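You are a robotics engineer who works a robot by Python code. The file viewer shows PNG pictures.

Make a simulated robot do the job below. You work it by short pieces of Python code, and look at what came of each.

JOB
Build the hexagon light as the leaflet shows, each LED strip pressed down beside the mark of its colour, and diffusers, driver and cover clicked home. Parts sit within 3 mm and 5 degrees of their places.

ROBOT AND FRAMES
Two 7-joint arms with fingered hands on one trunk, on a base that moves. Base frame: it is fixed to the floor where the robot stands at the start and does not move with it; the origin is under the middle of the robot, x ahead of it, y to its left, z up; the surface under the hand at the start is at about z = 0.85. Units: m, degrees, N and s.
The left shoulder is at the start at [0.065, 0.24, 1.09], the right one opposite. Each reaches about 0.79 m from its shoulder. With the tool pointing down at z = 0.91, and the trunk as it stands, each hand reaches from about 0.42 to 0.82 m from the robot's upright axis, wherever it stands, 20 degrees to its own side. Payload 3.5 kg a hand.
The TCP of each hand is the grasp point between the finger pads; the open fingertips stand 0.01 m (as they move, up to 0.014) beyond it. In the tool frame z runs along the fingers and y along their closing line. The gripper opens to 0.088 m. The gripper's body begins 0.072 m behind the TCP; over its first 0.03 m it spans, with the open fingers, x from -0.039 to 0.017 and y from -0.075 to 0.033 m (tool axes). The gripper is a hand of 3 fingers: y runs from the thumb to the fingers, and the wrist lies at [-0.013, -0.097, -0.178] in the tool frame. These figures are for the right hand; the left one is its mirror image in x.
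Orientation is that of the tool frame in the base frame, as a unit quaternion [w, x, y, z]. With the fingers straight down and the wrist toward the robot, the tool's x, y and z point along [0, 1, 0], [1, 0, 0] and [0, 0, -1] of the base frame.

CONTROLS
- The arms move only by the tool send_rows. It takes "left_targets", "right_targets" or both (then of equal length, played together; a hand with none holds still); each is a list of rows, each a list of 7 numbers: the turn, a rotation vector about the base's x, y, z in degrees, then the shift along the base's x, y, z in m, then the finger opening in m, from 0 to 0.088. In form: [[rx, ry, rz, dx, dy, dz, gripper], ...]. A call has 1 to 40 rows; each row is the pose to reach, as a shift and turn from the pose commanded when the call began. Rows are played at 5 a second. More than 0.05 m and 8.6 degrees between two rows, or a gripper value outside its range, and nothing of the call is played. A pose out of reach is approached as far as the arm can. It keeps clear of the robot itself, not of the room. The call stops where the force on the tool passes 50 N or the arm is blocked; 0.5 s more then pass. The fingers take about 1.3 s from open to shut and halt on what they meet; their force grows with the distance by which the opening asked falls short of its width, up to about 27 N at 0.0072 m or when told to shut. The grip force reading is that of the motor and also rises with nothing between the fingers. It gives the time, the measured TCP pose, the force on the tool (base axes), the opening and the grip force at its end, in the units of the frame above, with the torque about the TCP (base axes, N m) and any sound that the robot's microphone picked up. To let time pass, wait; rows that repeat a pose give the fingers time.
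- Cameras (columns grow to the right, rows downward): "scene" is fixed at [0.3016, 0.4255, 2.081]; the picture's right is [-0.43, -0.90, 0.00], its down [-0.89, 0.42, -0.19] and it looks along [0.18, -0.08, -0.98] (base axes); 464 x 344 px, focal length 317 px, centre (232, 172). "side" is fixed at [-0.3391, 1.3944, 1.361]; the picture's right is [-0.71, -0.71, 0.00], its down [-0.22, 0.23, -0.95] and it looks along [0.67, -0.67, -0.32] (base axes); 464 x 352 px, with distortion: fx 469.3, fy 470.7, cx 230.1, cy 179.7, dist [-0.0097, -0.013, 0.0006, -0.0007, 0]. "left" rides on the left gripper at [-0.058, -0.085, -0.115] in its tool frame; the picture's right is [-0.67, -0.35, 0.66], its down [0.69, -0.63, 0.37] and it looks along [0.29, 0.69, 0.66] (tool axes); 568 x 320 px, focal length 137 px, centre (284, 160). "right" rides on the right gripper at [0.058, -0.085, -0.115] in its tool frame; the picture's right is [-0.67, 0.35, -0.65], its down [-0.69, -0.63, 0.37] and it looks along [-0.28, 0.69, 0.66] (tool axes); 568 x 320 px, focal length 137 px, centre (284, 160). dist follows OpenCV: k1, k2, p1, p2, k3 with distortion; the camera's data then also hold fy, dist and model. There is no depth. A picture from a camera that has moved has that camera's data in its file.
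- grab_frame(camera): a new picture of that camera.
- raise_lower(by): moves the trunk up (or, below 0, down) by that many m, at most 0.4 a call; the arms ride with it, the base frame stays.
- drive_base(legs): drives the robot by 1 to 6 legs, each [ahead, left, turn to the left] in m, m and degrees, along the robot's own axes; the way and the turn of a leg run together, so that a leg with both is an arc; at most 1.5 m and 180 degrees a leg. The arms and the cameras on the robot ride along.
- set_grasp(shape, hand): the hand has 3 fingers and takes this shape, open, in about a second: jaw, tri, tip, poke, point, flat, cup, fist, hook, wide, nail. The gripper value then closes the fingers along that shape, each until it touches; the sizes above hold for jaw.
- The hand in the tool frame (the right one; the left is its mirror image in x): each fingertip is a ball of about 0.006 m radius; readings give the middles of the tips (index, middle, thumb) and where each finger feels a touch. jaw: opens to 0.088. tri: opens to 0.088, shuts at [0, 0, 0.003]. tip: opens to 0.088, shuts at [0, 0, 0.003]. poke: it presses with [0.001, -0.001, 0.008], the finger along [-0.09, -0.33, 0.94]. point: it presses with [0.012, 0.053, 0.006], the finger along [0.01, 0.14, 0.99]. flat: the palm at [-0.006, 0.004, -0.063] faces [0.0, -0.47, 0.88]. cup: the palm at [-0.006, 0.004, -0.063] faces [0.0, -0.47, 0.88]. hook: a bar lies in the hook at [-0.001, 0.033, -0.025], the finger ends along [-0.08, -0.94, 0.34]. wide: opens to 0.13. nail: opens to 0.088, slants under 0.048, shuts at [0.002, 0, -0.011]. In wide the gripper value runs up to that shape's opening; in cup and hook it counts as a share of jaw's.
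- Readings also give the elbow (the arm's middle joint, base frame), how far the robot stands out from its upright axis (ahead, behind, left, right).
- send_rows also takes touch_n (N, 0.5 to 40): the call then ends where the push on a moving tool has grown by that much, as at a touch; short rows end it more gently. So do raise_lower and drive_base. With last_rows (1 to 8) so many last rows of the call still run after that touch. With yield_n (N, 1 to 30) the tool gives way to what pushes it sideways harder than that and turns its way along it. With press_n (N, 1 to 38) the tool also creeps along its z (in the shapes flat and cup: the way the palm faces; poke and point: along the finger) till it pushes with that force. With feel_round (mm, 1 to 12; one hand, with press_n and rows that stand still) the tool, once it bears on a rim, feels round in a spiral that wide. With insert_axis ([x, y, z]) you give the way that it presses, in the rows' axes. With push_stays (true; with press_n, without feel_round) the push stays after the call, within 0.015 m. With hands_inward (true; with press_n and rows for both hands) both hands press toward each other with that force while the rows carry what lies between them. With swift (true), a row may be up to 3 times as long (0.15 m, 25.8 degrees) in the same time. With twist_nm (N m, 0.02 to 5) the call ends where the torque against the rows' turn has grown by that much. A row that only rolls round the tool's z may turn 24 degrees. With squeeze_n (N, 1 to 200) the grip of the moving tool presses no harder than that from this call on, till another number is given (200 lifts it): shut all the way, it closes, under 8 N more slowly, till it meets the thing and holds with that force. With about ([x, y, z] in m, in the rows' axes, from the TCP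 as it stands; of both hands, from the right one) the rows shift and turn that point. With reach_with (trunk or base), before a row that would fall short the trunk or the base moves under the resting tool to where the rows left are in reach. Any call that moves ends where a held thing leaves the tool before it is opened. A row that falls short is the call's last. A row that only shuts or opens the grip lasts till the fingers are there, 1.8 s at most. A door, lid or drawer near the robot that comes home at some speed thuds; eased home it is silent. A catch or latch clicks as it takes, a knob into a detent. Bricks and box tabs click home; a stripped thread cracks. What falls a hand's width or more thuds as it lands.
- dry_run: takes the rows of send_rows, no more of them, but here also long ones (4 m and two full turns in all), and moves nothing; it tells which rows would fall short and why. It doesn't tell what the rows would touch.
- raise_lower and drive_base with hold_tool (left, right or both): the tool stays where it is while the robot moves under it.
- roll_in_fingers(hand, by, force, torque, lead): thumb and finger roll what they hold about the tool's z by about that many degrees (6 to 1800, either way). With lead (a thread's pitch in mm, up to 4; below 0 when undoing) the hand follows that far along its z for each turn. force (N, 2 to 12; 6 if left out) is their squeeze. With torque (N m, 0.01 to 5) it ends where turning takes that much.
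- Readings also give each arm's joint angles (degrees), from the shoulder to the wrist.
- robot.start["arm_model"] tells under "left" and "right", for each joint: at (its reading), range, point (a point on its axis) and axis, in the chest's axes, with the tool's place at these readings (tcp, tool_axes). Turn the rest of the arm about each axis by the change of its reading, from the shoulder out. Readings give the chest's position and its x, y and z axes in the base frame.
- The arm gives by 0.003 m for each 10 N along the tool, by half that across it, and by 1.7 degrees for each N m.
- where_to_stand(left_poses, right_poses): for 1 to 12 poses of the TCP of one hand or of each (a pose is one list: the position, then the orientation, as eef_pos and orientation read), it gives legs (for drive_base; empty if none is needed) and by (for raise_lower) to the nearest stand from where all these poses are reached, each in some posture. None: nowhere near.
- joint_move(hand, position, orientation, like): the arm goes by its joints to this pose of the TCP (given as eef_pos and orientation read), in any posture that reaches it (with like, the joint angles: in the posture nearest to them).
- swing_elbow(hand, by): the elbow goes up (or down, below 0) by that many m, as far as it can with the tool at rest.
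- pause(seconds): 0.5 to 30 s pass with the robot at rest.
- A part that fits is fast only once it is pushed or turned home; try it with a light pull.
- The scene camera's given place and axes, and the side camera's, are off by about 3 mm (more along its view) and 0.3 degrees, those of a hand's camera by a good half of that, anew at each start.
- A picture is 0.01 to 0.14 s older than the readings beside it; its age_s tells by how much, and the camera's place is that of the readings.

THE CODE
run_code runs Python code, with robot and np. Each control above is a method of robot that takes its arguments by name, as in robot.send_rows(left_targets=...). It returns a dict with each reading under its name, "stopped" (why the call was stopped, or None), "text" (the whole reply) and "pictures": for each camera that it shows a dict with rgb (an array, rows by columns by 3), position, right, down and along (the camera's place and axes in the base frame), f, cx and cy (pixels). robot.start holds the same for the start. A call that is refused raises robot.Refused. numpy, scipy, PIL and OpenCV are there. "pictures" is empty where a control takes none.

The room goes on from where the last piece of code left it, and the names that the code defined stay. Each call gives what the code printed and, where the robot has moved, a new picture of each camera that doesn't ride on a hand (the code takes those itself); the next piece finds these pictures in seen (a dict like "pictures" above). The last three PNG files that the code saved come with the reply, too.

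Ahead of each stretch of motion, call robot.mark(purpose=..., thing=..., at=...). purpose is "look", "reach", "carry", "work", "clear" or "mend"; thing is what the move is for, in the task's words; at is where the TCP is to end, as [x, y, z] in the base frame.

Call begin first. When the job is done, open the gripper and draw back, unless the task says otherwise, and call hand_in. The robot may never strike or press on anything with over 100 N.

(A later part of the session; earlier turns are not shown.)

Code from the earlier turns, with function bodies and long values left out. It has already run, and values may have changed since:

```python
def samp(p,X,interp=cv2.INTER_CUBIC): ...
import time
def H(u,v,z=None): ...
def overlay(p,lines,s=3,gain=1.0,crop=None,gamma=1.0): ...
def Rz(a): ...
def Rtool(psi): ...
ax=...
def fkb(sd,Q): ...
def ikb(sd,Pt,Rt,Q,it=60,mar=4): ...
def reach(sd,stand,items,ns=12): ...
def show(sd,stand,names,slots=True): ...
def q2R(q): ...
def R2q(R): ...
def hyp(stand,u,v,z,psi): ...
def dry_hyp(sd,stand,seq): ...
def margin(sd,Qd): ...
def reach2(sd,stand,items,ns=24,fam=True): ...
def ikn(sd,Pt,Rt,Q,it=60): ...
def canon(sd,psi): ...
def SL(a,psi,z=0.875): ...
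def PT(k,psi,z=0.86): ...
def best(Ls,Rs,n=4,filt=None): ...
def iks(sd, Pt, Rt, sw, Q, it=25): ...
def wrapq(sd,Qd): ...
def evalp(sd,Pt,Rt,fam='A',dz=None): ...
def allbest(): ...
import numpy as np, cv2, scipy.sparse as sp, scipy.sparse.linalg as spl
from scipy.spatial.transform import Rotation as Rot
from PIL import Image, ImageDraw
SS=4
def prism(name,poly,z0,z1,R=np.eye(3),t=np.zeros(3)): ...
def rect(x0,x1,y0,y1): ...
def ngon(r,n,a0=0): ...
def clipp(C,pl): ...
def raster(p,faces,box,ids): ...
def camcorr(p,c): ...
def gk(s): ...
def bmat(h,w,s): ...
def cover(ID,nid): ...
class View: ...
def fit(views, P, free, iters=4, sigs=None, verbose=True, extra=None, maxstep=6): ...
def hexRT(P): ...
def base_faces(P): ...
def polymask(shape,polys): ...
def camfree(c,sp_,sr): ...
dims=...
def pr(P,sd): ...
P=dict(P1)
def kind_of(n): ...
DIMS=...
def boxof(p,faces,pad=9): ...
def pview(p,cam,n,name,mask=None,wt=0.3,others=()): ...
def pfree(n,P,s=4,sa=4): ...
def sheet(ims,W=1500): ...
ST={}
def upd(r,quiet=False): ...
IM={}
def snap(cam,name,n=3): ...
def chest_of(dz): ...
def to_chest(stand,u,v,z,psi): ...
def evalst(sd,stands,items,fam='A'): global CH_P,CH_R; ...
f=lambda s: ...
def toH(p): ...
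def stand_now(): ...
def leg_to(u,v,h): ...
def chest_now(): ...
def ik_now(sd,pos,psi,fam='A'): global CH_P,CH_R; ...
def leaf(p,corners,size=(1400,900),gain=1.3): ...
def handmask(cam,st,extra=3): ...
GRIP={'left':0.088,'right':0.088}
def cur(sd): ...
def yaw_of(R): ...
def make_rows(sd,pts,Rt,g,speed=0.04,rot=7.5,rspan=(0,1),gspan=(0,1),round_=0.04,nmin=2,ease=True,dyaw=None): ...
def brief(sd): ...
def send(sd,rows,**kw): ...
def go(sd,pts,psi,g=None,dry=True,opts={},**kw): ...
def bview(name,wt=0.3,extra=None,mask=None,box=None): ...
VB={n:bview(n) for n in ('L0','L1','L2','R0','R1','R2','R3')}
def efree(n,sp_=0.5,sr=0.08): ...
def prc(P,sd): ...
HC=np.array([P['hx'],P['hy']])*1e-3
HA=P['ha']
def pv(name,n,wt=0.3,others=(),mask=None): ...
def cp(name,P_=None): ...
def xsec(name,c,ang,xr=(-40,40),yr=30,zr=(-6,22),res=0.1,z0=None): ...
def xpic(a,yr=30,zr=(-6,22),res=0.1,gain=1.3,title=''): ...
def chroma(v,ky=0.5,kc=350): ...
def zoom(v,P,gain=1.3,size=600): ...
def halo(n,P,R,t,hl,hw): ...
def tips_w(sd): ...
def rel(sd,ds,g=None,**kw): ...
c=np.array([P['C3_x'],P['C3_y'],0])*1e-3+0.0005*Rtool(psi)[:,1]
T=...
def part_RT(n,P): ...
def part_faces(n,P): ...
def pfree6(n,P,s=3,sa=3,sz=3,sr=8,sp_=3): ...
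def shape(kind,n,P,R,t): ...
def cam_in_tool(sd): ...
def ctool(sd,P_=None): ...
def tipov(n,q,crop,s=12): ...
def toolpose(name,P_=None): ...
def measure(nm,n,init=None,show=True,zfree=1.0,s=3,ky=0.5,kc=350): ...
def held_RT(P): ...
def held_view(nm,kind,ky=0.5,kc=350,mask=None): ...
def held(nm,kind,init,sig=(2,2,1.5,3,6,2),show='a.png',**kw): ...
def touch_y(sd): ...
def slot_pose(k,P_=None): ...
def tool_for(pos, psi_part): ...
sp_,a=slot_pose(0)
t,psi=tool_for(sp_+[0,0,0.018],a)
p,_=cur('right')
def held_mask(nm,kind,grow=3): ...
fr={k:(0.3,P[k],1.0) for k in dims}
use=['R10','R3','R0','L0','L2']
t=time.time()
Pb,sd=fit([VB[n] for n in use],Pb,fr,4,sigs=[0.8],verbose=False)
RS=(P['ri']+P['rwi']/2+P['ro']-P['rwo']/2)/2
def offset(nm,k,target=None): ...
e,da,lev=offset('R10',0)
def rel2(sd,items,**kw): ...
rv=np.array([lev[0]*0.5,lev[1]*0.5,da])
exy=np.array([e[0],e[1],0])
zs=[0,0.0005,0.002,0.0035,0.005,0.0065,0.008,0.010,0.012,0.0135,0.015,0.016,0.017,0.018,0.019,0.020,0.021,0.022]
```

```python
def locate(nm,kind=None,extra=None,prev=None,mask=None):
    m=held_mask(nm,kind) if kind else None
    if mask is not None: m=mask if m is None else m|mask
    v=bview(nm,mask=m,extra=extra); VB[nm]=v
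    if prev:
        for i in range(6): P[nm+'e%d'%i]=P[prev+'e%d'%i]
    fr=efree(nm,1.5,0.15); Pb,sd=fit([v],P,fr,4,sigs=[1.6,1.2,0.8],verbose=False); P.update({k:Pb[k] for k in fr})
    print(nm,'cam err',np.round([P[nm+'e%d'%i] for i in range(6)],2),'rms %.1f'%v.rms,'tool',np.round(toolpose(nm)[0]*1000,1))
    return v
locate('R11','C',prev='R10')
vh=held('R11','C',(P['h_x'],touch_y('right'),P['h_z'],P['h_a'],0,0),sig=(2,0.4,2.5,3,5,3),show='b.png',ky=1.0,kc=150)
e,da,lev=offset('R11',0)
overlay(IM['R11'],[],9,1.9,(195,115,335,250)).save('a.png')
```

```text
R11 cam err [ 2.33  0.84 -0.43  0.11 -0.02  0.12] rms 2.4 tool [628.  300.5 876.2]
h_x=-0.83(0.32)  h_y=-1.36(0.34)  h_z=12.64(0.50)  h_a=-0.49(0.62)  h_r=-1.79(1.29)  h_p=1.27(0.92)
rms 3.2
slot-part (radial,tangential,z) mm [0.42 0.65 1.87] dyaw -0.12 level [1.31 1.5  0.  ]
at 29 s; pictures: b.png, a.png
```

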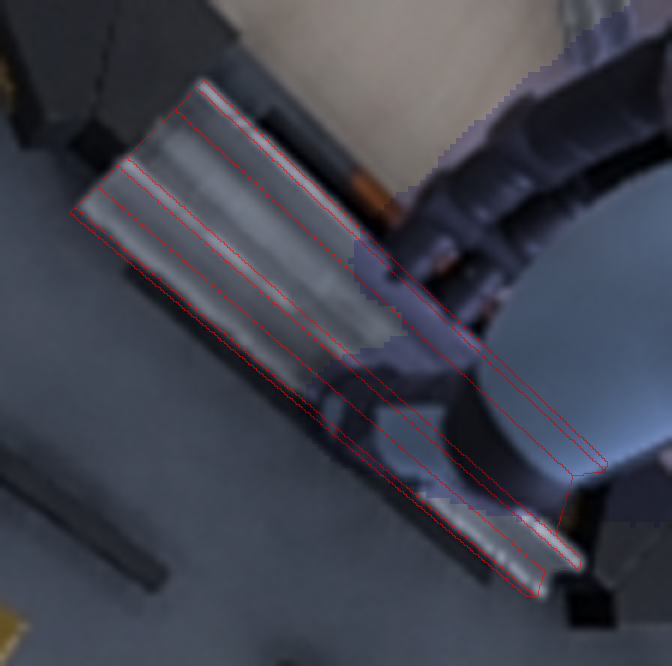

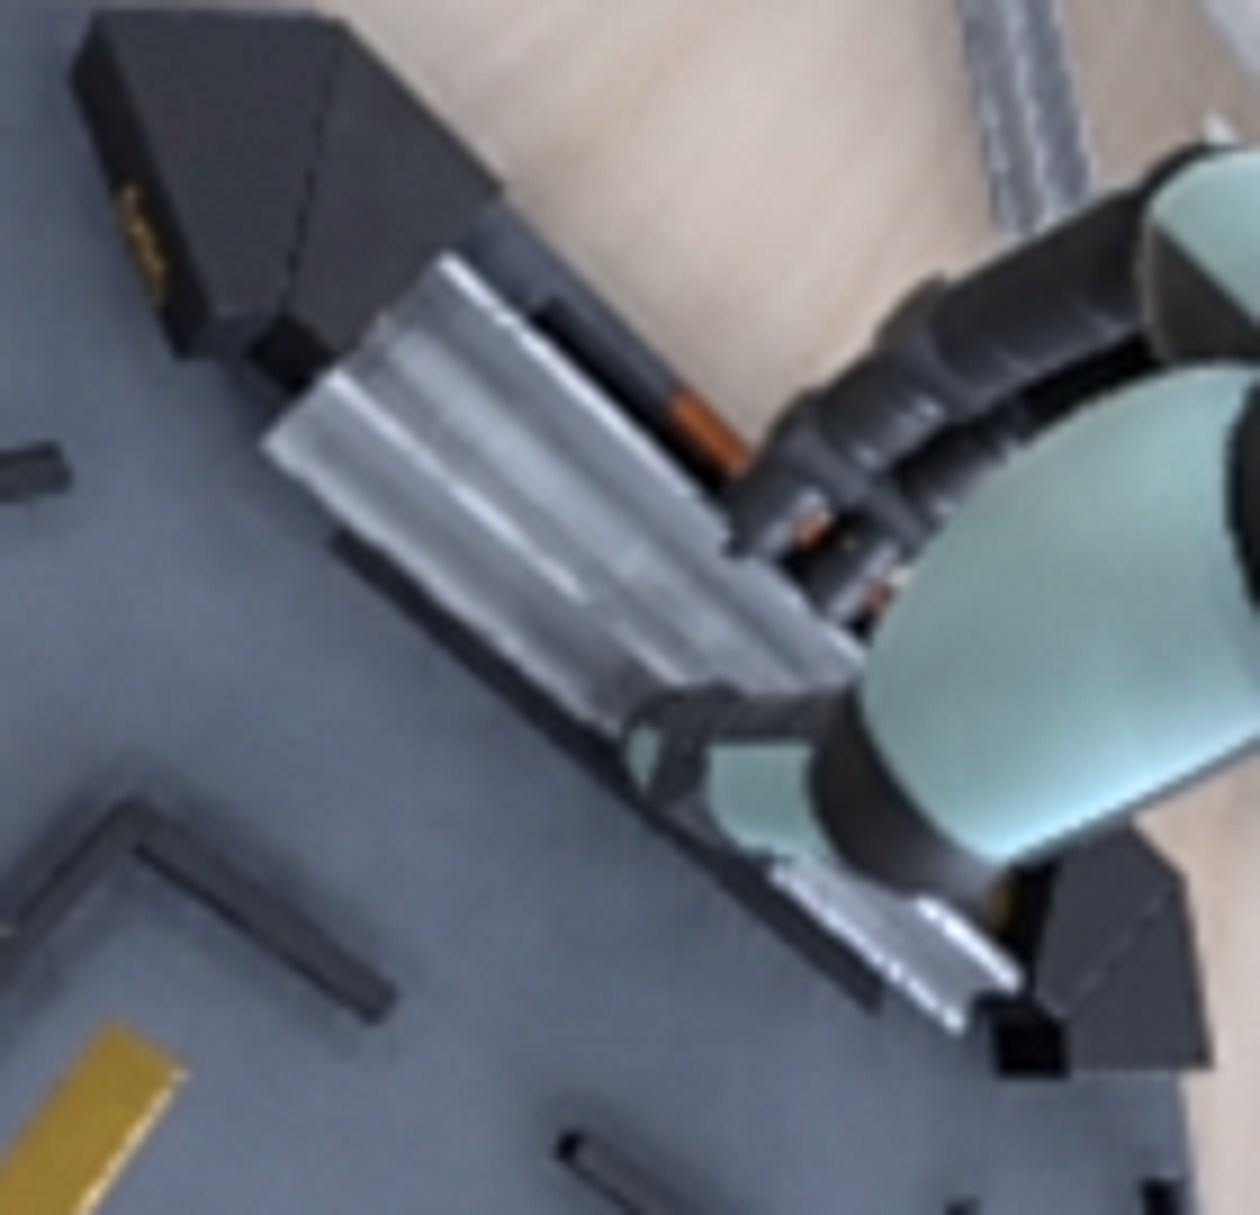

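```python
robot.mark(purpose='work',thing='channel',at=[0.628,0.3005,0.874])
r=rel('right',[[0,0,-0.001],[0,0,-0.002],[0,0,-0.003],[0,0,-0.003],[0,0,-0.003]],touch_n=7)
snap('right','R12')
locate('R12','C',prev='R11')
vh=held('R12','C',(P['h_x'],touch_y('right'),P['h_z'],P['h_a'],0,0),sig=(2,0.4,2.5,3,5,3),show='b.png',ky=1.0,kc=150)
e,da,lev=offset('R12',0)
```

```text
STOPPED: stopped in row 5 (right hand): the force on the tool changed by as much as was asked; the commanded pose now lies on the row's line, as far along as the tool got
right t=30.1 pos [630.1 301.1 874.1] yaw 15.53 tilt [-0.2  0.3] F [0.2, -1.4, 2.1] w 0.0201 gf 9.9 q [61, 18, -43, 63, 46, -83, 75] elb [0.39 0.01 1.05]
    {'left_mean force': [-0.6, 0.16, 0.51], 'right_mean force': [0.65, -0.39, 6.33], 'right_touch': [[0.0049, 0.011, 0.0027], [-0.0079, 0.0134, 0.0038], [0.0002, -0.0137, 0.0026]], "right joints allow a turn about the tool's z of": [50.0, -70.0], 'stopped in row 5 (right hand)': "the force on the tool changed by as much as was asked; the commanded pose now lies on the row's line, as far along as the tool got"}
R12 cam err [ 2.52  0.82 -0.14  0.07 -0.09  0.04] rms 2.3 tool [628.6 300.8 875.9]
h_x=-1.04(0.35)  h_y=-1.28(0.35)  h_z=12.87(0.53)  h_a=-1.17(0.67)  h_r=-1.96(1.38)  h_p=2.34(1.00)
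rms 3.3
slot-part (radial,tangential,z) mm [-0.3   0.83  2.41] dyaw 0.53 level [2.45 1.57 0.  ]
at 30 s; pictures: scene, side, b.png
```

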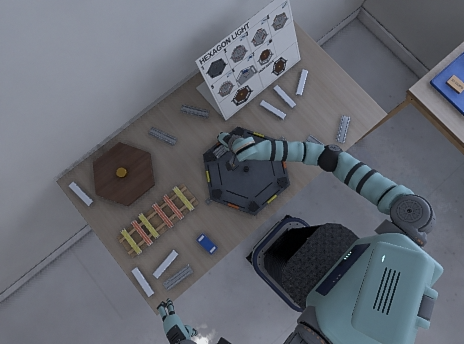

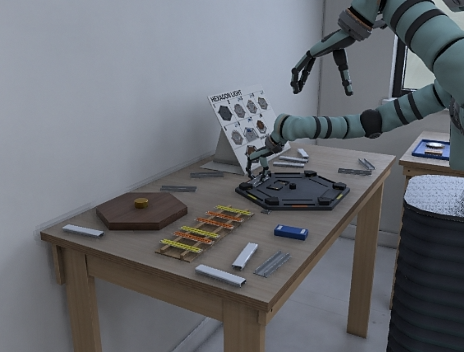

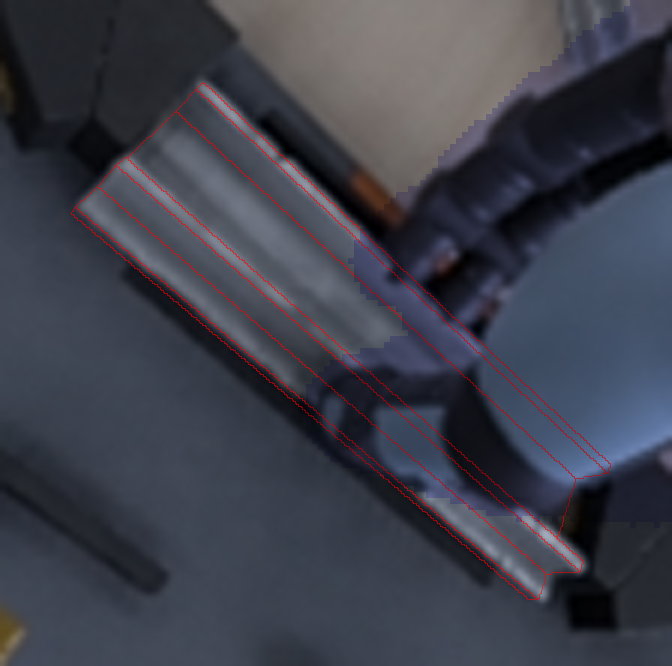

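```python
robot.mark(purpose='clear',thing='channel',at=[0.628,0.3005,0.905])
r=rel('right',[[0,0,0.0005],[0,0,0.0015],[0,0,0.006],[0,0,0.018],[0,0,0.030]],g=[0.027,0.028,0.028,0.028,0.028])
snap('right','R13')
PLACED={}
def placed_faces(P,skip=()):
    F=[]
    for n,kd in PLACED.items():
        if n not in skip: F+=shape(kd,n,P,*placed_RT(n,P))
    return F
def placed_RT(n,P):
    k=P[n+'_k']; R,t=hexRT(P); Rk=R@Rz(k)
    return Rk@Rz(90+P[n+'_a'])@Rot.from_euler('xy',[P[n+'_r'],P[n+'_p']],degrees=True).as_matrix(), t+Rk@np.array([P[n+'_R']+P[n+'_x'],P[n+'_y'],P[n+'_Z']+P[n+'_z']])*1e-3
def add_placed(n,kd,k,Z=0.,R=None):
    PLACED[n]=kd; P.update({n+'_k':k,n+'_R':RS if R is None else R,n+'_Z':Z}); P.update({n+'_'+s:0. for s in 'xyzarp'})
add_placed('c0','C',0)
def plview(nm,n,ky=1.0,kc=150,wt=0.3,mask=None):
    p=IM[nm]; cam={'left':'L','right':'R','scene':'S','side':'D'}[p['cam']]
    m=handmask(p['cam'],p['st'],2) if cam in 'LR' else None
    if mask is not None: m=mask if m is None else m|mask
    v=View(p,cam,lambda P:base_faces(P)+placed_faces(P),boxof(p,shape(PLACED[n],n,P,*placed_RT(n,P)),14),m,focus=(n+'.',),name=nm,wt=wt,tile=30)
    v.uses=lambda k:k.startswith(n+'_') or k in DIMS[PLACED[n]]
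    return chroma(v,ky,kc)
def check(nms,n,sig=(1.5,1.5,2,1.5,5,2),**kw):
    vs=[plview(nm,n,**kw) for nm in nms]
    fr={n+'_'+k:(st,0,s) for k,s,st in zip('xyzarp',sig,(0.4,0.4,0.4,0.5,1.5,0.6))}
    Ph,sd=fit(vs,P,fr,5,sigs=[1.2,0.8],verbose=False);prc(Ph,sd)
    return Ph,vs
locate('R13',extra=placed_faces,prev='R12')
Ph,vs=check(['R13'],'c0'); sheet([zoom(vs[0],P,1.8,750),overlay(IM['R13'],[],6,1.9,(195,125,320,255))]).save('a.png')
```

```text
right t=32.1 pos [631.  301.5 903.7] yaw 15.69 tilt [-0.14  0.39] F [0.1, 0.7, 0.8] w 0.0278 gf 0.0 q [62, 19, -41, 66, 49, -88, 76] elb [0.4  0.02 1.06]
    {"right joints allow a turn about the tool's z of": [50.0, -80.0]}
R13 cam err [ 1.63  0.81 -0.24 -0.06 -0.1  -0.04] rms 2.5 tool [629.1 300.4 904.8]
c0_x=-1.09(0.53)  c0_y=-0.71(0.43)  c0_z=2.68(0.76)  c0_a=0.25(0.50)  c0_r=0.75(1.65)  c0_p=-0.46(0.94)
at 32 s; pictures: scene, side, a.png
```

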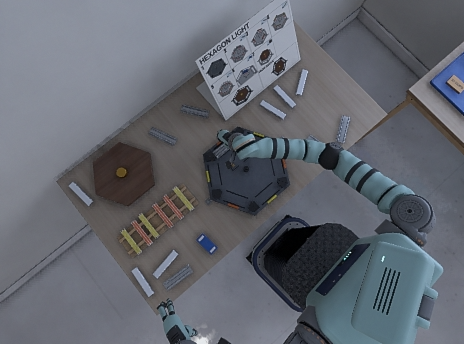

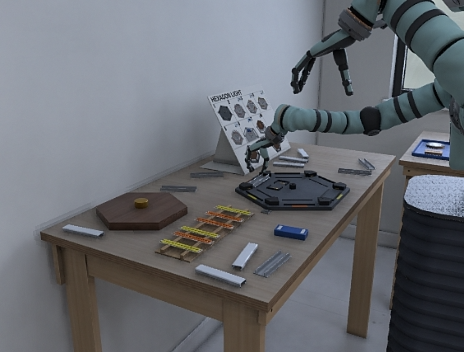

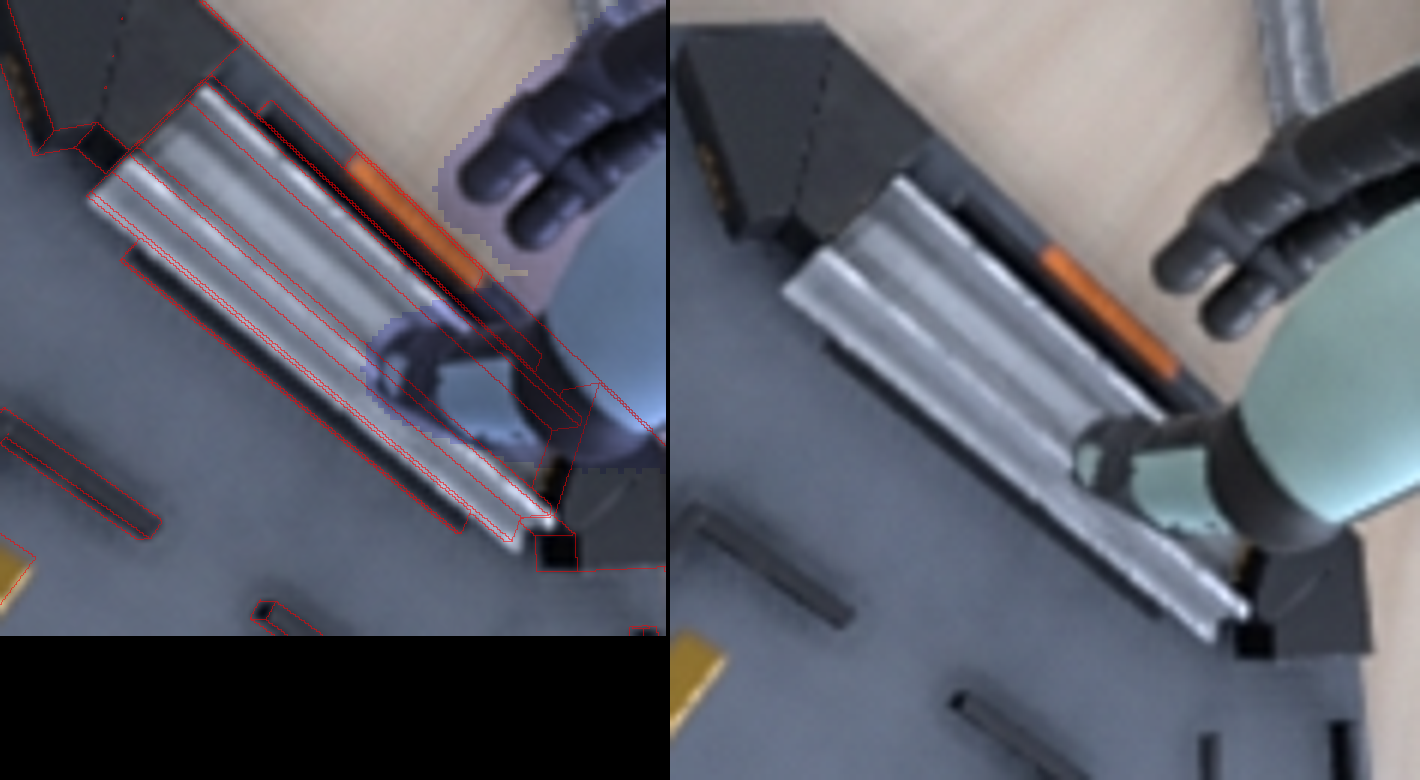

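```python
import matplotlib; matplotlib.use('Agg'); import matplotlib.pyplot as plt
def prof(nm,k,z,xr,yr=(95,160),res=0.1):
    p=cp(nm); R,t=hexRT(P); Rk=R@Rz(k); rs=np.arange(yr[0],yr[1],res); ts=np.linspace(xr[0],xr[1],30)
    T,Rr=np.meshgrid(ts,rs,indexing='ij'); X=np.stack([Rr,T,np.full_like(T,z)],-1)*1e-3@Rk.T+t
    return rs,samp(p,X).mean(0),Rk.T@(p['position']-t)*1000
snap('scene','S13');snap('side','D13')
fig,ax=plt.subplots(2,1,figsize=(14,9))
for nm,xr in (('R10',(20,40)),('R11',(20,40)),('R13',(20,40)),('R13',(-42,-32))):
    rs,c,cpos=prof(nm,0,1.5,xr); ax[0].plot(rs,c.mean(1),label=nm+str(xr)+str(np.round(cpos)))
ax[0].legend();ax[0].grid();ax[0].set_xticks(range(96,160,2))
# the same channel on the table, in its own frame
p=cp('R4'); Rk=Rz(93.36-90); t=np.array([641.41,-130.88,P['zt']-0.43])*1e-3
rs=np.arange(-29.3,35.7,0.1);T,Rr=np.meshgrid(np.linspace(20,40,30),rs,indexing='ij')
c=samp(p,np.stack([Rr,T,np.full_like(T,1.5)],-1)*1e-3@Rk.T+t).mean(0); ax[1].plot(rs+RS,c.mean(1),label='table'+str(np.round(Rk.T@(p['position']-t)*1000+[RS,0,0])));ax[1].plot(rs+RS,100+3*(c[:,2]-c[:,0]))
ax[1].legend();ax[1].grid();ax[1].set_xticks(range(96,160,2))
plt.tight_layout();plt.savefig('a.png');plt.close()
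```

```text
Traceback (most recent call last):
  File "code48", line 2, in <module>
    import matplotlib; matplotlib.use('Agg'); import matplotlib.pyplot as plt
    ^^^^^^^^^^^^^^^^^
ModuleNotFoundError: No module named 'matplotlib'
at 32 s; pictures: none, as the robot has not moved
```

```python
def prof(nm,k,z,xr,yr=(95,160),res=0.1):
    p=cp(nm); R,t=hexRT(P); Rk=R@Rz(k); rs=np.arange(yr[0],yr[1],res); ts=np.linspace(xr[0],xr[1],30)
    T,Rr=np.meshgrid(ts,rs,indexing='ij'); X=np.stack([Rr,T,np.full_like(T,z)],-1)*1e-3@Rk.T+t
    return rs,samp(p,X).mean(0),Rk.T@(p['position']-t)*1000
def plot(curves,xr,yr=(0,200),size=(1300,450),step=2):
    im=Image.new('RGB',size,'white');d=ImageDraw.Draw(im); fx=lambda x:(x-xr[0])/(xr[1]-xr[0])*size[0]; fy=lambda y:size[1]-(y-yr[0])/(yr[1]-yr[0])*size[1]
    for x in range(int(np.ceil(xr[0]/step))*step,int(xr[1]),step): d.line([(fx(x),0),(fx(x),size[1])],fill=(220,220,220)); d.text((fx(x)+1,size[1]-12),str(x),fill='black')
    for i,(x,y,l) in enumerate(curves):
        col=['red','green','blue','black','orange','purple','teal'][i%7]; d.line(list(zip(fx(x),fy(y))),fill=col,width=2); d.text((5,5+12*i),l,fill=col)
    return im
snap('scene','S13');snap('side','D13')
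cv=[]
for nm,xr in (('R10',(20,40)),('R11',(20,40)),('R13',(20,40)),('R13',(-42,-32))):
    rs,c,cpos=prof(nm,0,1.5,xr); cv.append((rs,c.mean(1),nm+str(xr)+str(np.round(cpos))))
p=cp('R4'); Rk=Rz(93.36-90); t=np.array([641.41,-130.88,P['zt']-0.43])*1e-3
rs=np.arange(-29.3,35.7,0.1);T,Rr=np.meshgrid(np.linspace(20,40,30),rs,indexing='ij')
c=samp(p,np.stack([Rr,T,np.full_like(T,1.5)],-1)*1e-3@Rk.T+t).mean(0)
sheet([plot(cv,(95,160)),plot([(rs+RS,c.mean(1),'table'+str(np.round(Rk.T@(p['position']-t)*1000+[RS,0,0]))),(rs+RS,100+3*(c[:,2]-c[:,0]),'chroma')],(95,160))]).save('a.png')
```

```text
at 32 s; pictures: a.png
```

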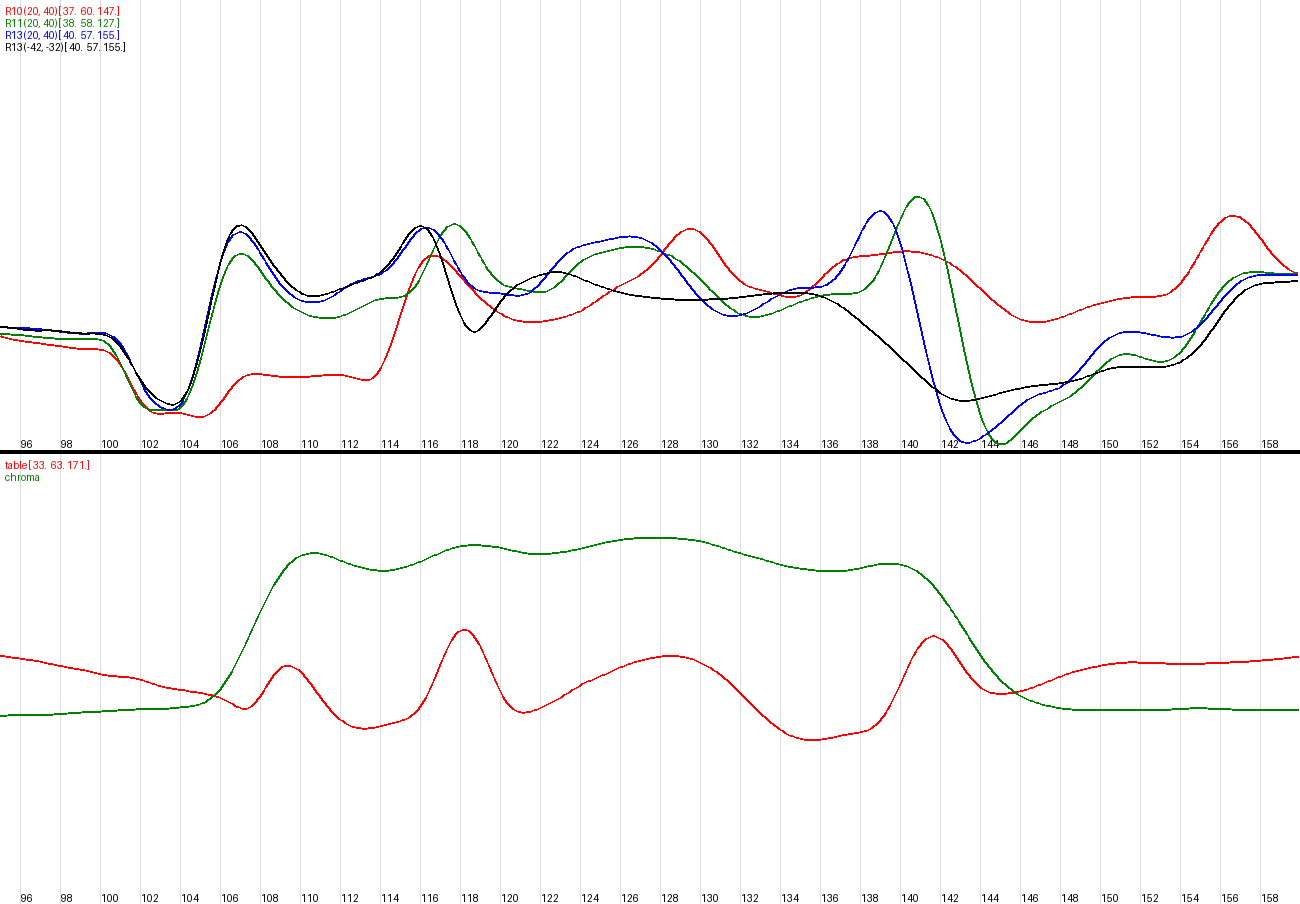

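```python
def tablez(a,b,regs,zs=np.arange(846,858,0.5),res=0.001):
    out=[]
    for z in zs:
        num=0;da=0;db=0
        for (u0,u1,v0,v1) in regs:
            U,V=np.meshgrid(np.arange(u0,u1,res),np.arange(v0,v1,res),indexing='ij')
            X=np.stack([U,V,np.zeros_like(U)],-1)@Rz(HA).T+[HC[0],HC[1],z*1e-3]
            I=[]
            for n in (a,b):
                im=np.log(samp(cp(n),X).mean(2)+1).astype(np.float32); im=cv2.GaussianBlur(im,(0,0),1.5)-cv2.GaussianBlur(im,(0,0),6); I.append(im[8:-8,8:-8])
            num+=(I[0]*I[1]).sum();da+=(I[0]**2).sum();db+=(I[1]**2).sum()
        out.append(num/np.sqrt(da*db))
    out=np.array(out);i=out.argmax(); c=np.polyfit(zs[max(i-3,0):i+4],out[max(i-3,0):i+4],2)
    print(a,b,'z %.2f'%(-c[1]/2/c[0]),'ncc %.2f'%out[i],np.round(out[::3],2))
tablez('R3','L0',[(-0.04,0.05,-0.35,-0.23)])
tablez('R3','R0',[(-0.04,0.05,-0.31,-0.23)])
tablez('R0','L0',[(-0.19,-0.1,-0.26,-0.14)])
tablez('R10','R0',[(0.17,0.26,-0.03,0.12)])
tablez('R10','L0',[(0.17,0.26,-0.03,0.12)])
tablez('R10','L2',[(0.17,0.25,0.0,0.2)])
tablez('R13','L2',[(0.17,0.25,0.0,0.2)])
tablez('R2','L2',[(-0.19,-0.06,0.16,0.26)])
snap('left','L13')
sheet([overlay(IM['L13'],[],12,1.8,(385,40,440,90)),overlay(IM['D13'],[],14,1.8,(230,155,285,200)),overlay(IM['S13'],[],12,1.8,(200,120,255,170))]).save('a.png')
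```

```text
R3 L0 z 854.85 ncc 0.85 [-0.36 -0.21  0.02  0.3   0.58  0.79  0.85  0.76]
R3 R0 z 854.56 ncc 0.82 [0.26 0.39 0.53 0.66 0.75 0.81 0.82 0.79]
R0 L0 z 854.23 ncc 0.85 [0.22 0.38 0.54 0.69 0.79 0.85 0.85 0.79]
R10 R0 z 852.31 ncc 0.05 [-0.06 -0.01  0.02  0.04  0.05  0.05  0.04  0.03]
R10 L0 z 856.30 ncc 0.10 [-0.    0.01  0.02  0.04  0.06  0.08  0.09  0.1 ]
R10 L2 z 855.10 ncc 0.71 [ 0.02 -0.19 -0.27 -0.08  0.29  0.61  0.71  0.64]
R13 L2 z 854.66 ncc 0.69 [0.55 0.38 0.31 0.37 0.5  0.64 0.68 0.59]
R2 L2 z 853.91 ncc 0.82 [0.33 0.46 0.59 0.7  0.78 0.82 0.81 0.75]
at 32 s; pictures: a.png
```

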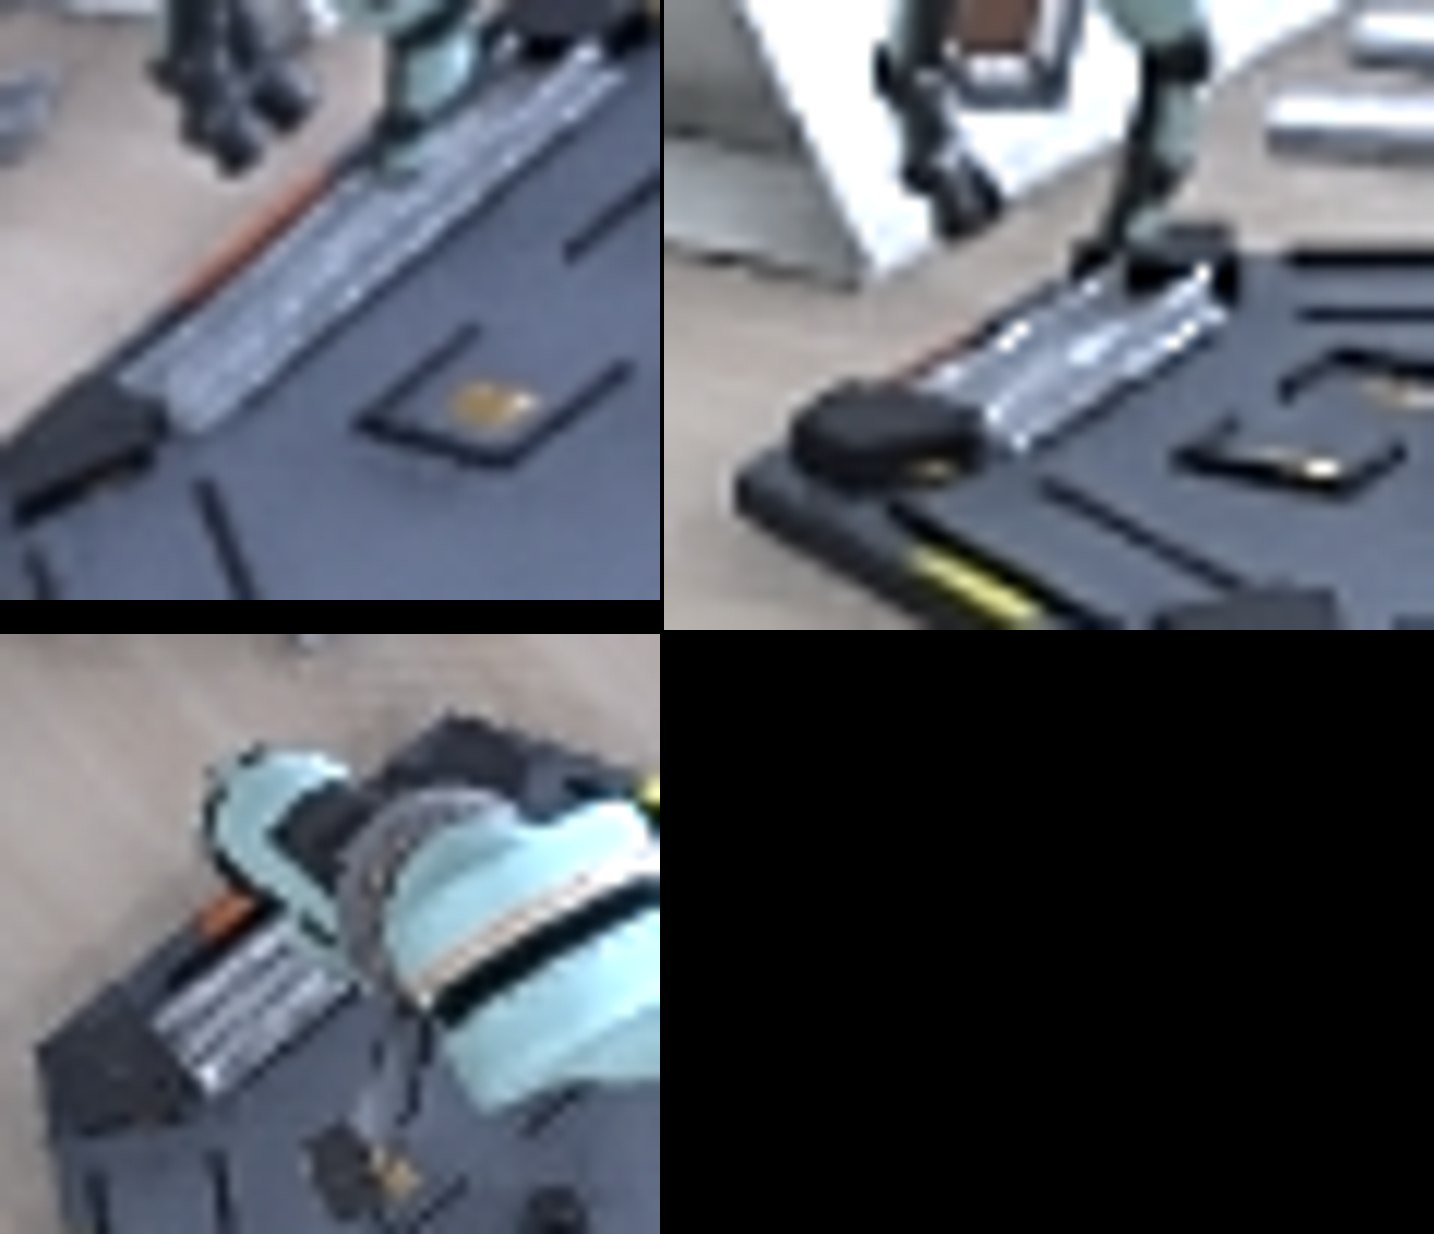

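```python
P['zt']=854.5; P.update(ch=9.2,ct=1.5,cf=17.1,cl=57.0,cwo=12,cwt=2.0)
VC=[chroma(pv(i,n),1.0,200) for i,n in [('R3','C3'),('R3','C1'),('R3','C2'),('L0','C1'),('R2','C6'),('L0','C6'),('R2','C1'),('R2','C2'),('R1','C1'),('L1','C1'),('L2','C6'),('R0','C1'),('R10','C5'),('R13','C5'),('L2','C5'),('R10','C4'),('L2','C4'),('R0','C4')]]
fr={}
for n in ['C1','C2','C3','C4','C5','C6']: fr.update(pfree(n,P))
Pc,sd=fit(VC,P,fr,4,sigs=[1.4,1.2,0.8],verbose=False)
fr.update({k:(0.3,P[k],1.0 if k not in('ct','cwt') else 0.3) for k in DIMS['C']})
Pc,sd=fit(VC,Pc,fr,5,sigs=[0.7],verbose=False);prc(Pc,sd)
for k in fr:
    if '_' in k: P[k]=Pc[k]
P['L13e0']=0
locate('L13',extra=placed_faces,prev='L2',mask=polymask((320,568),[[(392,30),(440,30),(432,48),(420,57),(400,58)]]))
Pd=dict(P);Pd.update({k:Pc[k] for k in DIMS['C']})
ims=[]
for nm,xr in (('R13',(20,45)),('L13',(10,50)),('S13',(25,50)),('D13',(-40,40))):
    c=H(RS*1e-3,0)*1000
    ims.append(xpic(xsec(nm,c,HA+90,xr=xr,z0=P['zp']),gain=1.6,title=nm+' (left = inward)'))
sheet(ims,1300).save('a.png')
```

```text
C1_x=470.21(0.19)  C1_y=-42.57(0.12)  C1_a=27.15(0.12)  C2_x=491.81(0.27)  C2_y=-160.53(0.26)  C2_a=-41.81(0.21)  C3_x=640.24(0.53)  C3_y=-129.44(0.64)  C3_a=93.52(0.58)  C4_x=816.80(0.67)  C4_y=350.10(0.57)  C4_a=49.87(0.51)  C5_x=773.68(0.50)  C5_y=509.80(0.42)  C5_a=39.28(0.27)  C6_x=249.52(0.20)  C6_y=671.11(0.38)  C6_a=100.81(0.27)  cl=57.26(0.17)  cf=17.64(0.12)  ct=1.89(0.18)  cwo=12.13(0.12)  cwt=2.64(0.17)  ch=9.35(0.19)
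L13 cam err [ 1.96 -0.33  2.03  0.08  0.07 -0.03] rms 2.9 tool [ 177.   628.4 1235.5]
at 32 s; pictures: a.png
```

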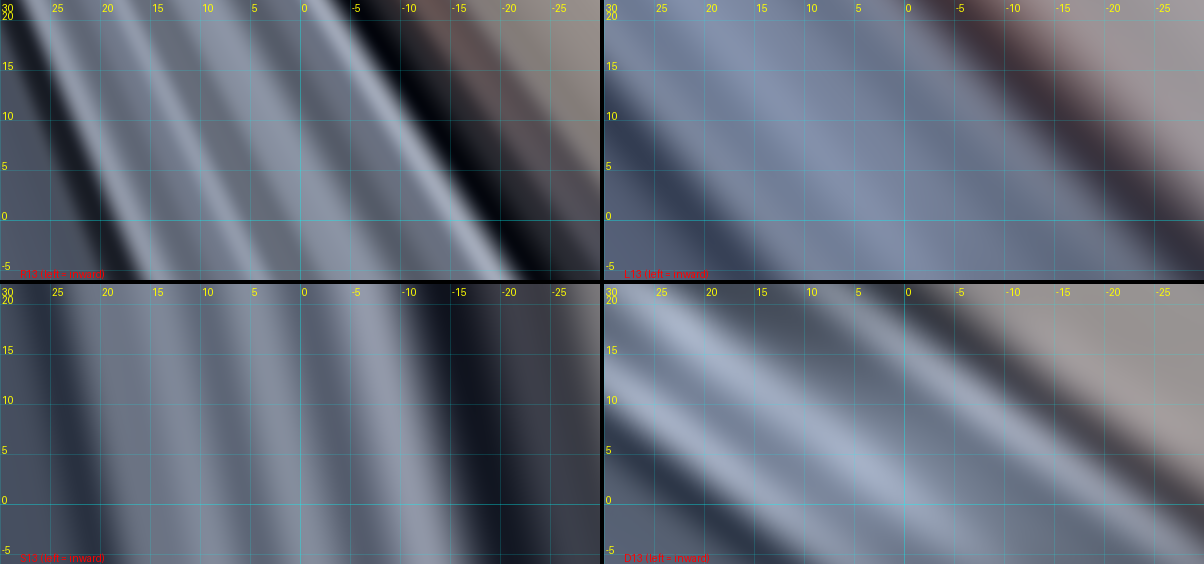

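```python
P.update(cl=57.15,cf=17.4,ct=1.8,cwo=12.05,cwt=2.3,ch=9.3)
P['c0_x']=-0.8
for nm in ('R5','R8','R9'):
    print(nm); held(nm,'C',(-0.8,-2,9,-0.5,0,0),sig=(2,3,3,3,0.5,0.3),show=None,ky=0.7,kc=300)
for nm in ('R10','R11','R12'):
    print(nm); held(nm,'C',(-0.8,-2,9,-0.5,0,0),sig=(2,3,3,3,0.5,0.3),show=None,ky=1,kc=150)
    offset(nm,0)
```

```text
R5
h_x=-1.19(0.20)  h_y=0.21(0.38)  h_z=9.20(0.51)  h_a=0.21(0.28)  h_r=-0.05(0.47)  h_p=-0.02(0.28)
rms 2.1
R8
h_x=-0.39(0.21)  h_y=-3.37(0.36)  h_z=8.38(0.49)  h_a=-0.56(0.27)  h_r=0.11(0.47)  h_p=0.06(0.28)
rms 2.3
R9
h_x=-0.83(0.22)  h_y=-2.45(0.40)  h_z=9.00(0.57)  h_a=-0.06(0.29)  h_r=0.04(0.48)  h_p=0.10(0.29)
rms 2.3
R10
h_x=-0.25(0.28)  h_y=-2.87(0.40)  h_z=8.31(0.56)  h_a=-0.72(0.30)  h_r=-0.01(0.48)  h_p=0.03(0.29)
rms 3.0
slot-part (radial,tangential,z) mm [  4.06  -1.76 -22.91] dyaw 0.53 level [-0.06 -0.34  0.  ]
R11
h_x=-0.47(0.33)  h_y=-2.23(0.42)  h_z=9.23(0.58)  h_a=0.11(0.28)  h_r=0.06(0.47)  h_p=0.09(0.28)
rms 3.1
slot-part (radial,tangential,z) mm [ 1.27  0.3  -1.55] dyaw -0.71 level [ 0.13 -0.35  0.  ]
R12
h_x=-0.44(0.33)  h_y=-2.74(0.44)  h_z=8.71(0.61)  h_a=0.13(0.28)  h_r=0.09(0.47)  h_p=0.09(0.29)
rms 3.1
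slot-part (radial,tangential,z) mm [ 1.13  0.24 -1.75] dyaw -0.77 level [ 0.19 -0.46  0.  ]
at 32 s; pictures: none, as the robot has not moved
```

```python
def over_part(sd,n,psi,h=0.045,g=0.031,via=None,yoff=-0.001,**kw):
    c=np.array([P[n+'_x'],P[n+'_y'],P['zt']+(P['sz'] if kind_of(n)=='S' else 0)])*1e-3-yoff*Rtool(psi)[:,1]; t=c+[0,0,h]
    p,R=cur(sd); d=np.linalg.norm((t-p)[:2]); zt=max(p[2],t[2])+0.03
    pts=via if via is not None else [[*(p+(t-p)*0.1)[:2],zt],[*(p+(t-p)*0.92)[:2],zt]]
    return go(sd,list(pts)+[t],psi,g,**kw)
robot.mark(purpose='reach',thing='channel',at=[0.492,-0.1605,0.862])
over_part('right','C2',P['C2_a']+90,rspan=(0.05,0.9))
snap('right','R14')
Pz,e,dy=measure('R14','C2',ky=0.7,kc=300)
```

```text
right t=36.1 pos [ 490.9 -160.8  900.4] yaw 48.06 tilt [ 0.07 -0.15] F [0.9, 0.1, 0.6] w 0.0297 gf 0.1 q [-21, 69, 16, 109, 103, -61, -10] elb [ 0.17 -0.35  1.11]
    {"right joints allow a turn about the tool's z of": [110.0, -240.0]}
C2_x=491.72(0.36)  C2_y=-163.35(0.25)  C2_a=-42.20(0.23)  C2_z=-0.25(0.62)
R14 tool [ 490.7 -160.2  900.5] part in tool [-2.7 -1.8 46.2] dyaw -0.21 rms 2.7
at 36 s; pictures: scene, side, a.png
```

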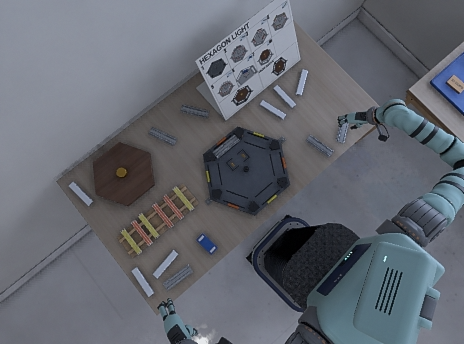

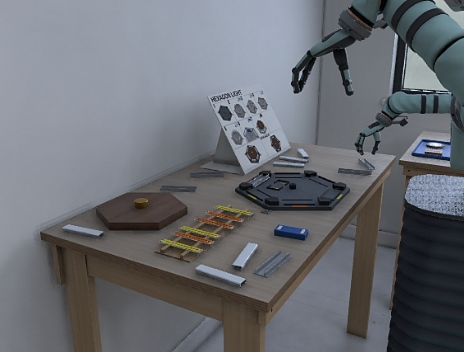

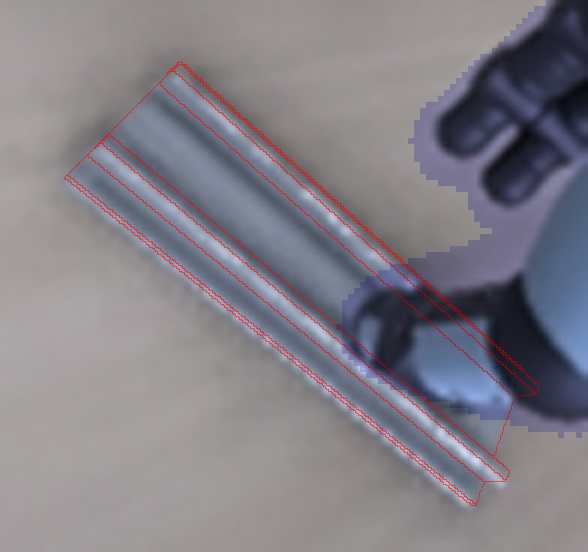

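```python
def grab(sd,nm,e,dy,tgt,g_near,squeeze,g_far=None):
    t,R=toolpose(nm); d=R@(e-np.array(tgt)*1e-3); h=-d[2]
    lev=np.degrees(Rot.from_matrix(Rtool(yaw_of(R))@R.T).as_rotvec()); rv=np.array([lev[0],lev[1],dy])
    # re-express the shift for the levelled tool
    Rn=Rtool(yaw_of(R)+dy); d=R@e-Rn@(np.array(tgt)*1e-3); h=-d[2]
    g0=GRIP[sd] if g_far is None else g_far
    it=[]
    for f,rem,g in ((0.6,h*0.75,g0),(1,h*0.42,g0),(1,0.008,g0),(1,0.003,g_near),(1,0.001,g_near),(1,0,g_near),(1,0,0.0),(1,0,0.0)):
        it.append((rv*f,np.array([d[0]*f,d[1]*f,d[2]+rem]),g))
    return rel2(sd,it,squeeze_n=squeeze)
r=grab('right','R14',e,dy,(-0.8,-1.8,8.0),0.026,10)
print(ST['right_fingertips'])
snap('right','R15')
v=held('R15','C',(-0.8,-2,8.5,0,0,0),sig=(2,3,3,3,0.5,0.3),ky=0.7,kc=300)
```

```text
right t=38.7 pos [ 492.7 -160.8  861. ] yaw 48.27 tilt [0.3  0.13] F [-0.6, -0.3, 0.8] w 0.0196 gf 9.8 q [-17, 66, 11, 105, 100, -59, -14] elb [ 0.17 -0.34  1.08]
    {'left_mean force': [0.03, 0.47, -0.38], 'right_mean force': [-0.4, 0.16, 0.81], 'right_touch': [[0.0059, 0.0118, 0.003], [-0.0125, 0.0171, 0.0094], [-0.0012, -0.0127, 0.0033]], "right joints allow a turn about the tool's z of": [230.0, -230.0]}
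[[0.0046, 0.0157, 0.0032], [-0.0091, 0.0181, 0.0039], [0.0005, -0.0152, 0.003]]
h_x=-1.97(0.24)  h_y=-1.66(0.42)  h_z=8.71(0.58)  h_a=-1.55(0.31)  h_r=-0.02(0.49)  h_p=0.05(0.29)
rms 2.7
at 39 s; pictures: scene, side, a.png
```

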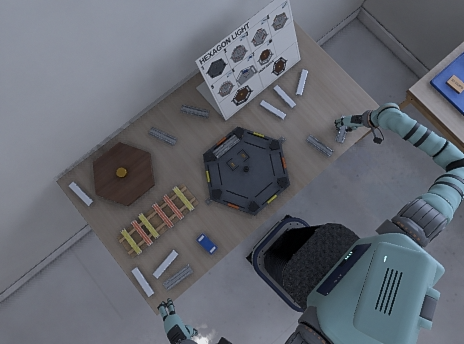

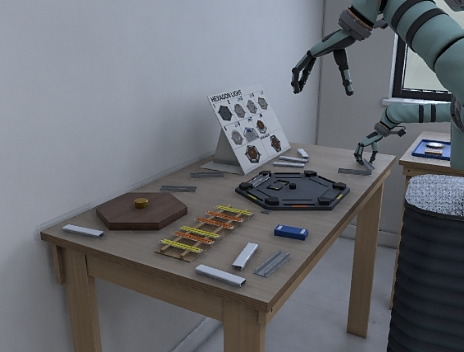

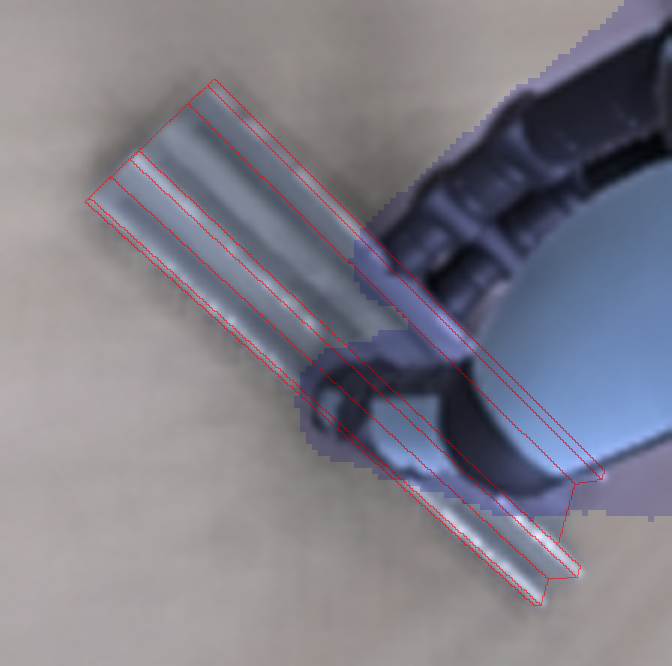

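```python
def carry(sd,k,psi_hex,h=0.018,lift=0.035,target=None,via=None,**kw):
    sp_,a=slot_pose(k) if target is None else target
    t,psi=tool_for(sp_+[0,0,h],HA+psi_hex)
    p,_=cur(sd); zt=max(p[2]+lift,t[2]+0.022)
    pts=[[p[0],p[1],zt]]+(via or [])+[[t[0],t[1],zt],t]
    return go(sd,pts,psi,rspan=(0.12,0.88),round_=0.03,**kw)
def survey(nm,sd,kind,k,zprior,prev=None,target=None,ky=1.0,kc=150,yb=-0.4,mask=None):
    snap(sd,nm)
    vh=held(nm,kind,(P['h_x'],touch_y(sd)+yb,zprior,P['h_a'],0,0),sig=(2,0.6,0.6,3,2,0.6),show=None,ky=ky,kc=kc)
    v=locate(nm,kind,extra=placed_faces,prev=prev,mask=mask)
    o=offset(nm,k,target)
    b=vh.box; vv=View(v.p,v.cam,v.build,(max(b[0]-25,0),max(b[1]-15,0),min(b[2]+25,568),min(b[3]+25,320)),v.mask,name=nm)
    sheet([zoom(vh,P,1.7,650),zoom(vv,P,1.9,750)]).save('a.png'); return o
P['h_z']=10.0;P['h_y']=-1.0
robot.mark(purpose='carry',thing='channel',at=[float(x) for x in H(-0.1243,0,0.876)])
carry('right',180,0)
print(ST['right_fingertips'])
e,da,lev=survey('R16','right','C',180,10.0)
```

```text
right t=42.7 pos [387.4 237.7 893.3] yaw 16.10 tilt [-0.18  0.14] F [-0.4, -0.4, -0.6] w 0.0167 gf 9.3 q [35, 21, -49, 124, 57, -138, 118] elb [ 0.32 -0.06  0.95]
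    {'right_touch': [[0.0054, 0.0123, 0.0028], [-0.01, 0.0128, 0.0029], [-0.0013, -0.0118, 0.0034]], "right joints allow a turn about the tool's z of": [30.0, -330.0]}
[[0.0046, 0.0157, 0.0032], [-0.009, 0.0163, 0.0029], [-0.0012, -0.0154, 0.0034]]
h_x=-2.42(0.28)  h_y=-0.64(0.35)  h_z=9.77(0.42)  h_a=0.18(0.39)  h_r=0.08(1.19)  h_p=0.88(0.50)
rms 3.2
R16 cam err [ 1.47  0.14  0.59 -0.1   0.03 -0.09] rms 2.2 tool [386.6 237.2 894.2]
slot-part (radial,tangential,z) mm [ -0.55  -0.84 -19.02] dyaw -1.40 level [-1.05  0.31  0.  ]
at 43 s; pictures: scene, side, a.png
```

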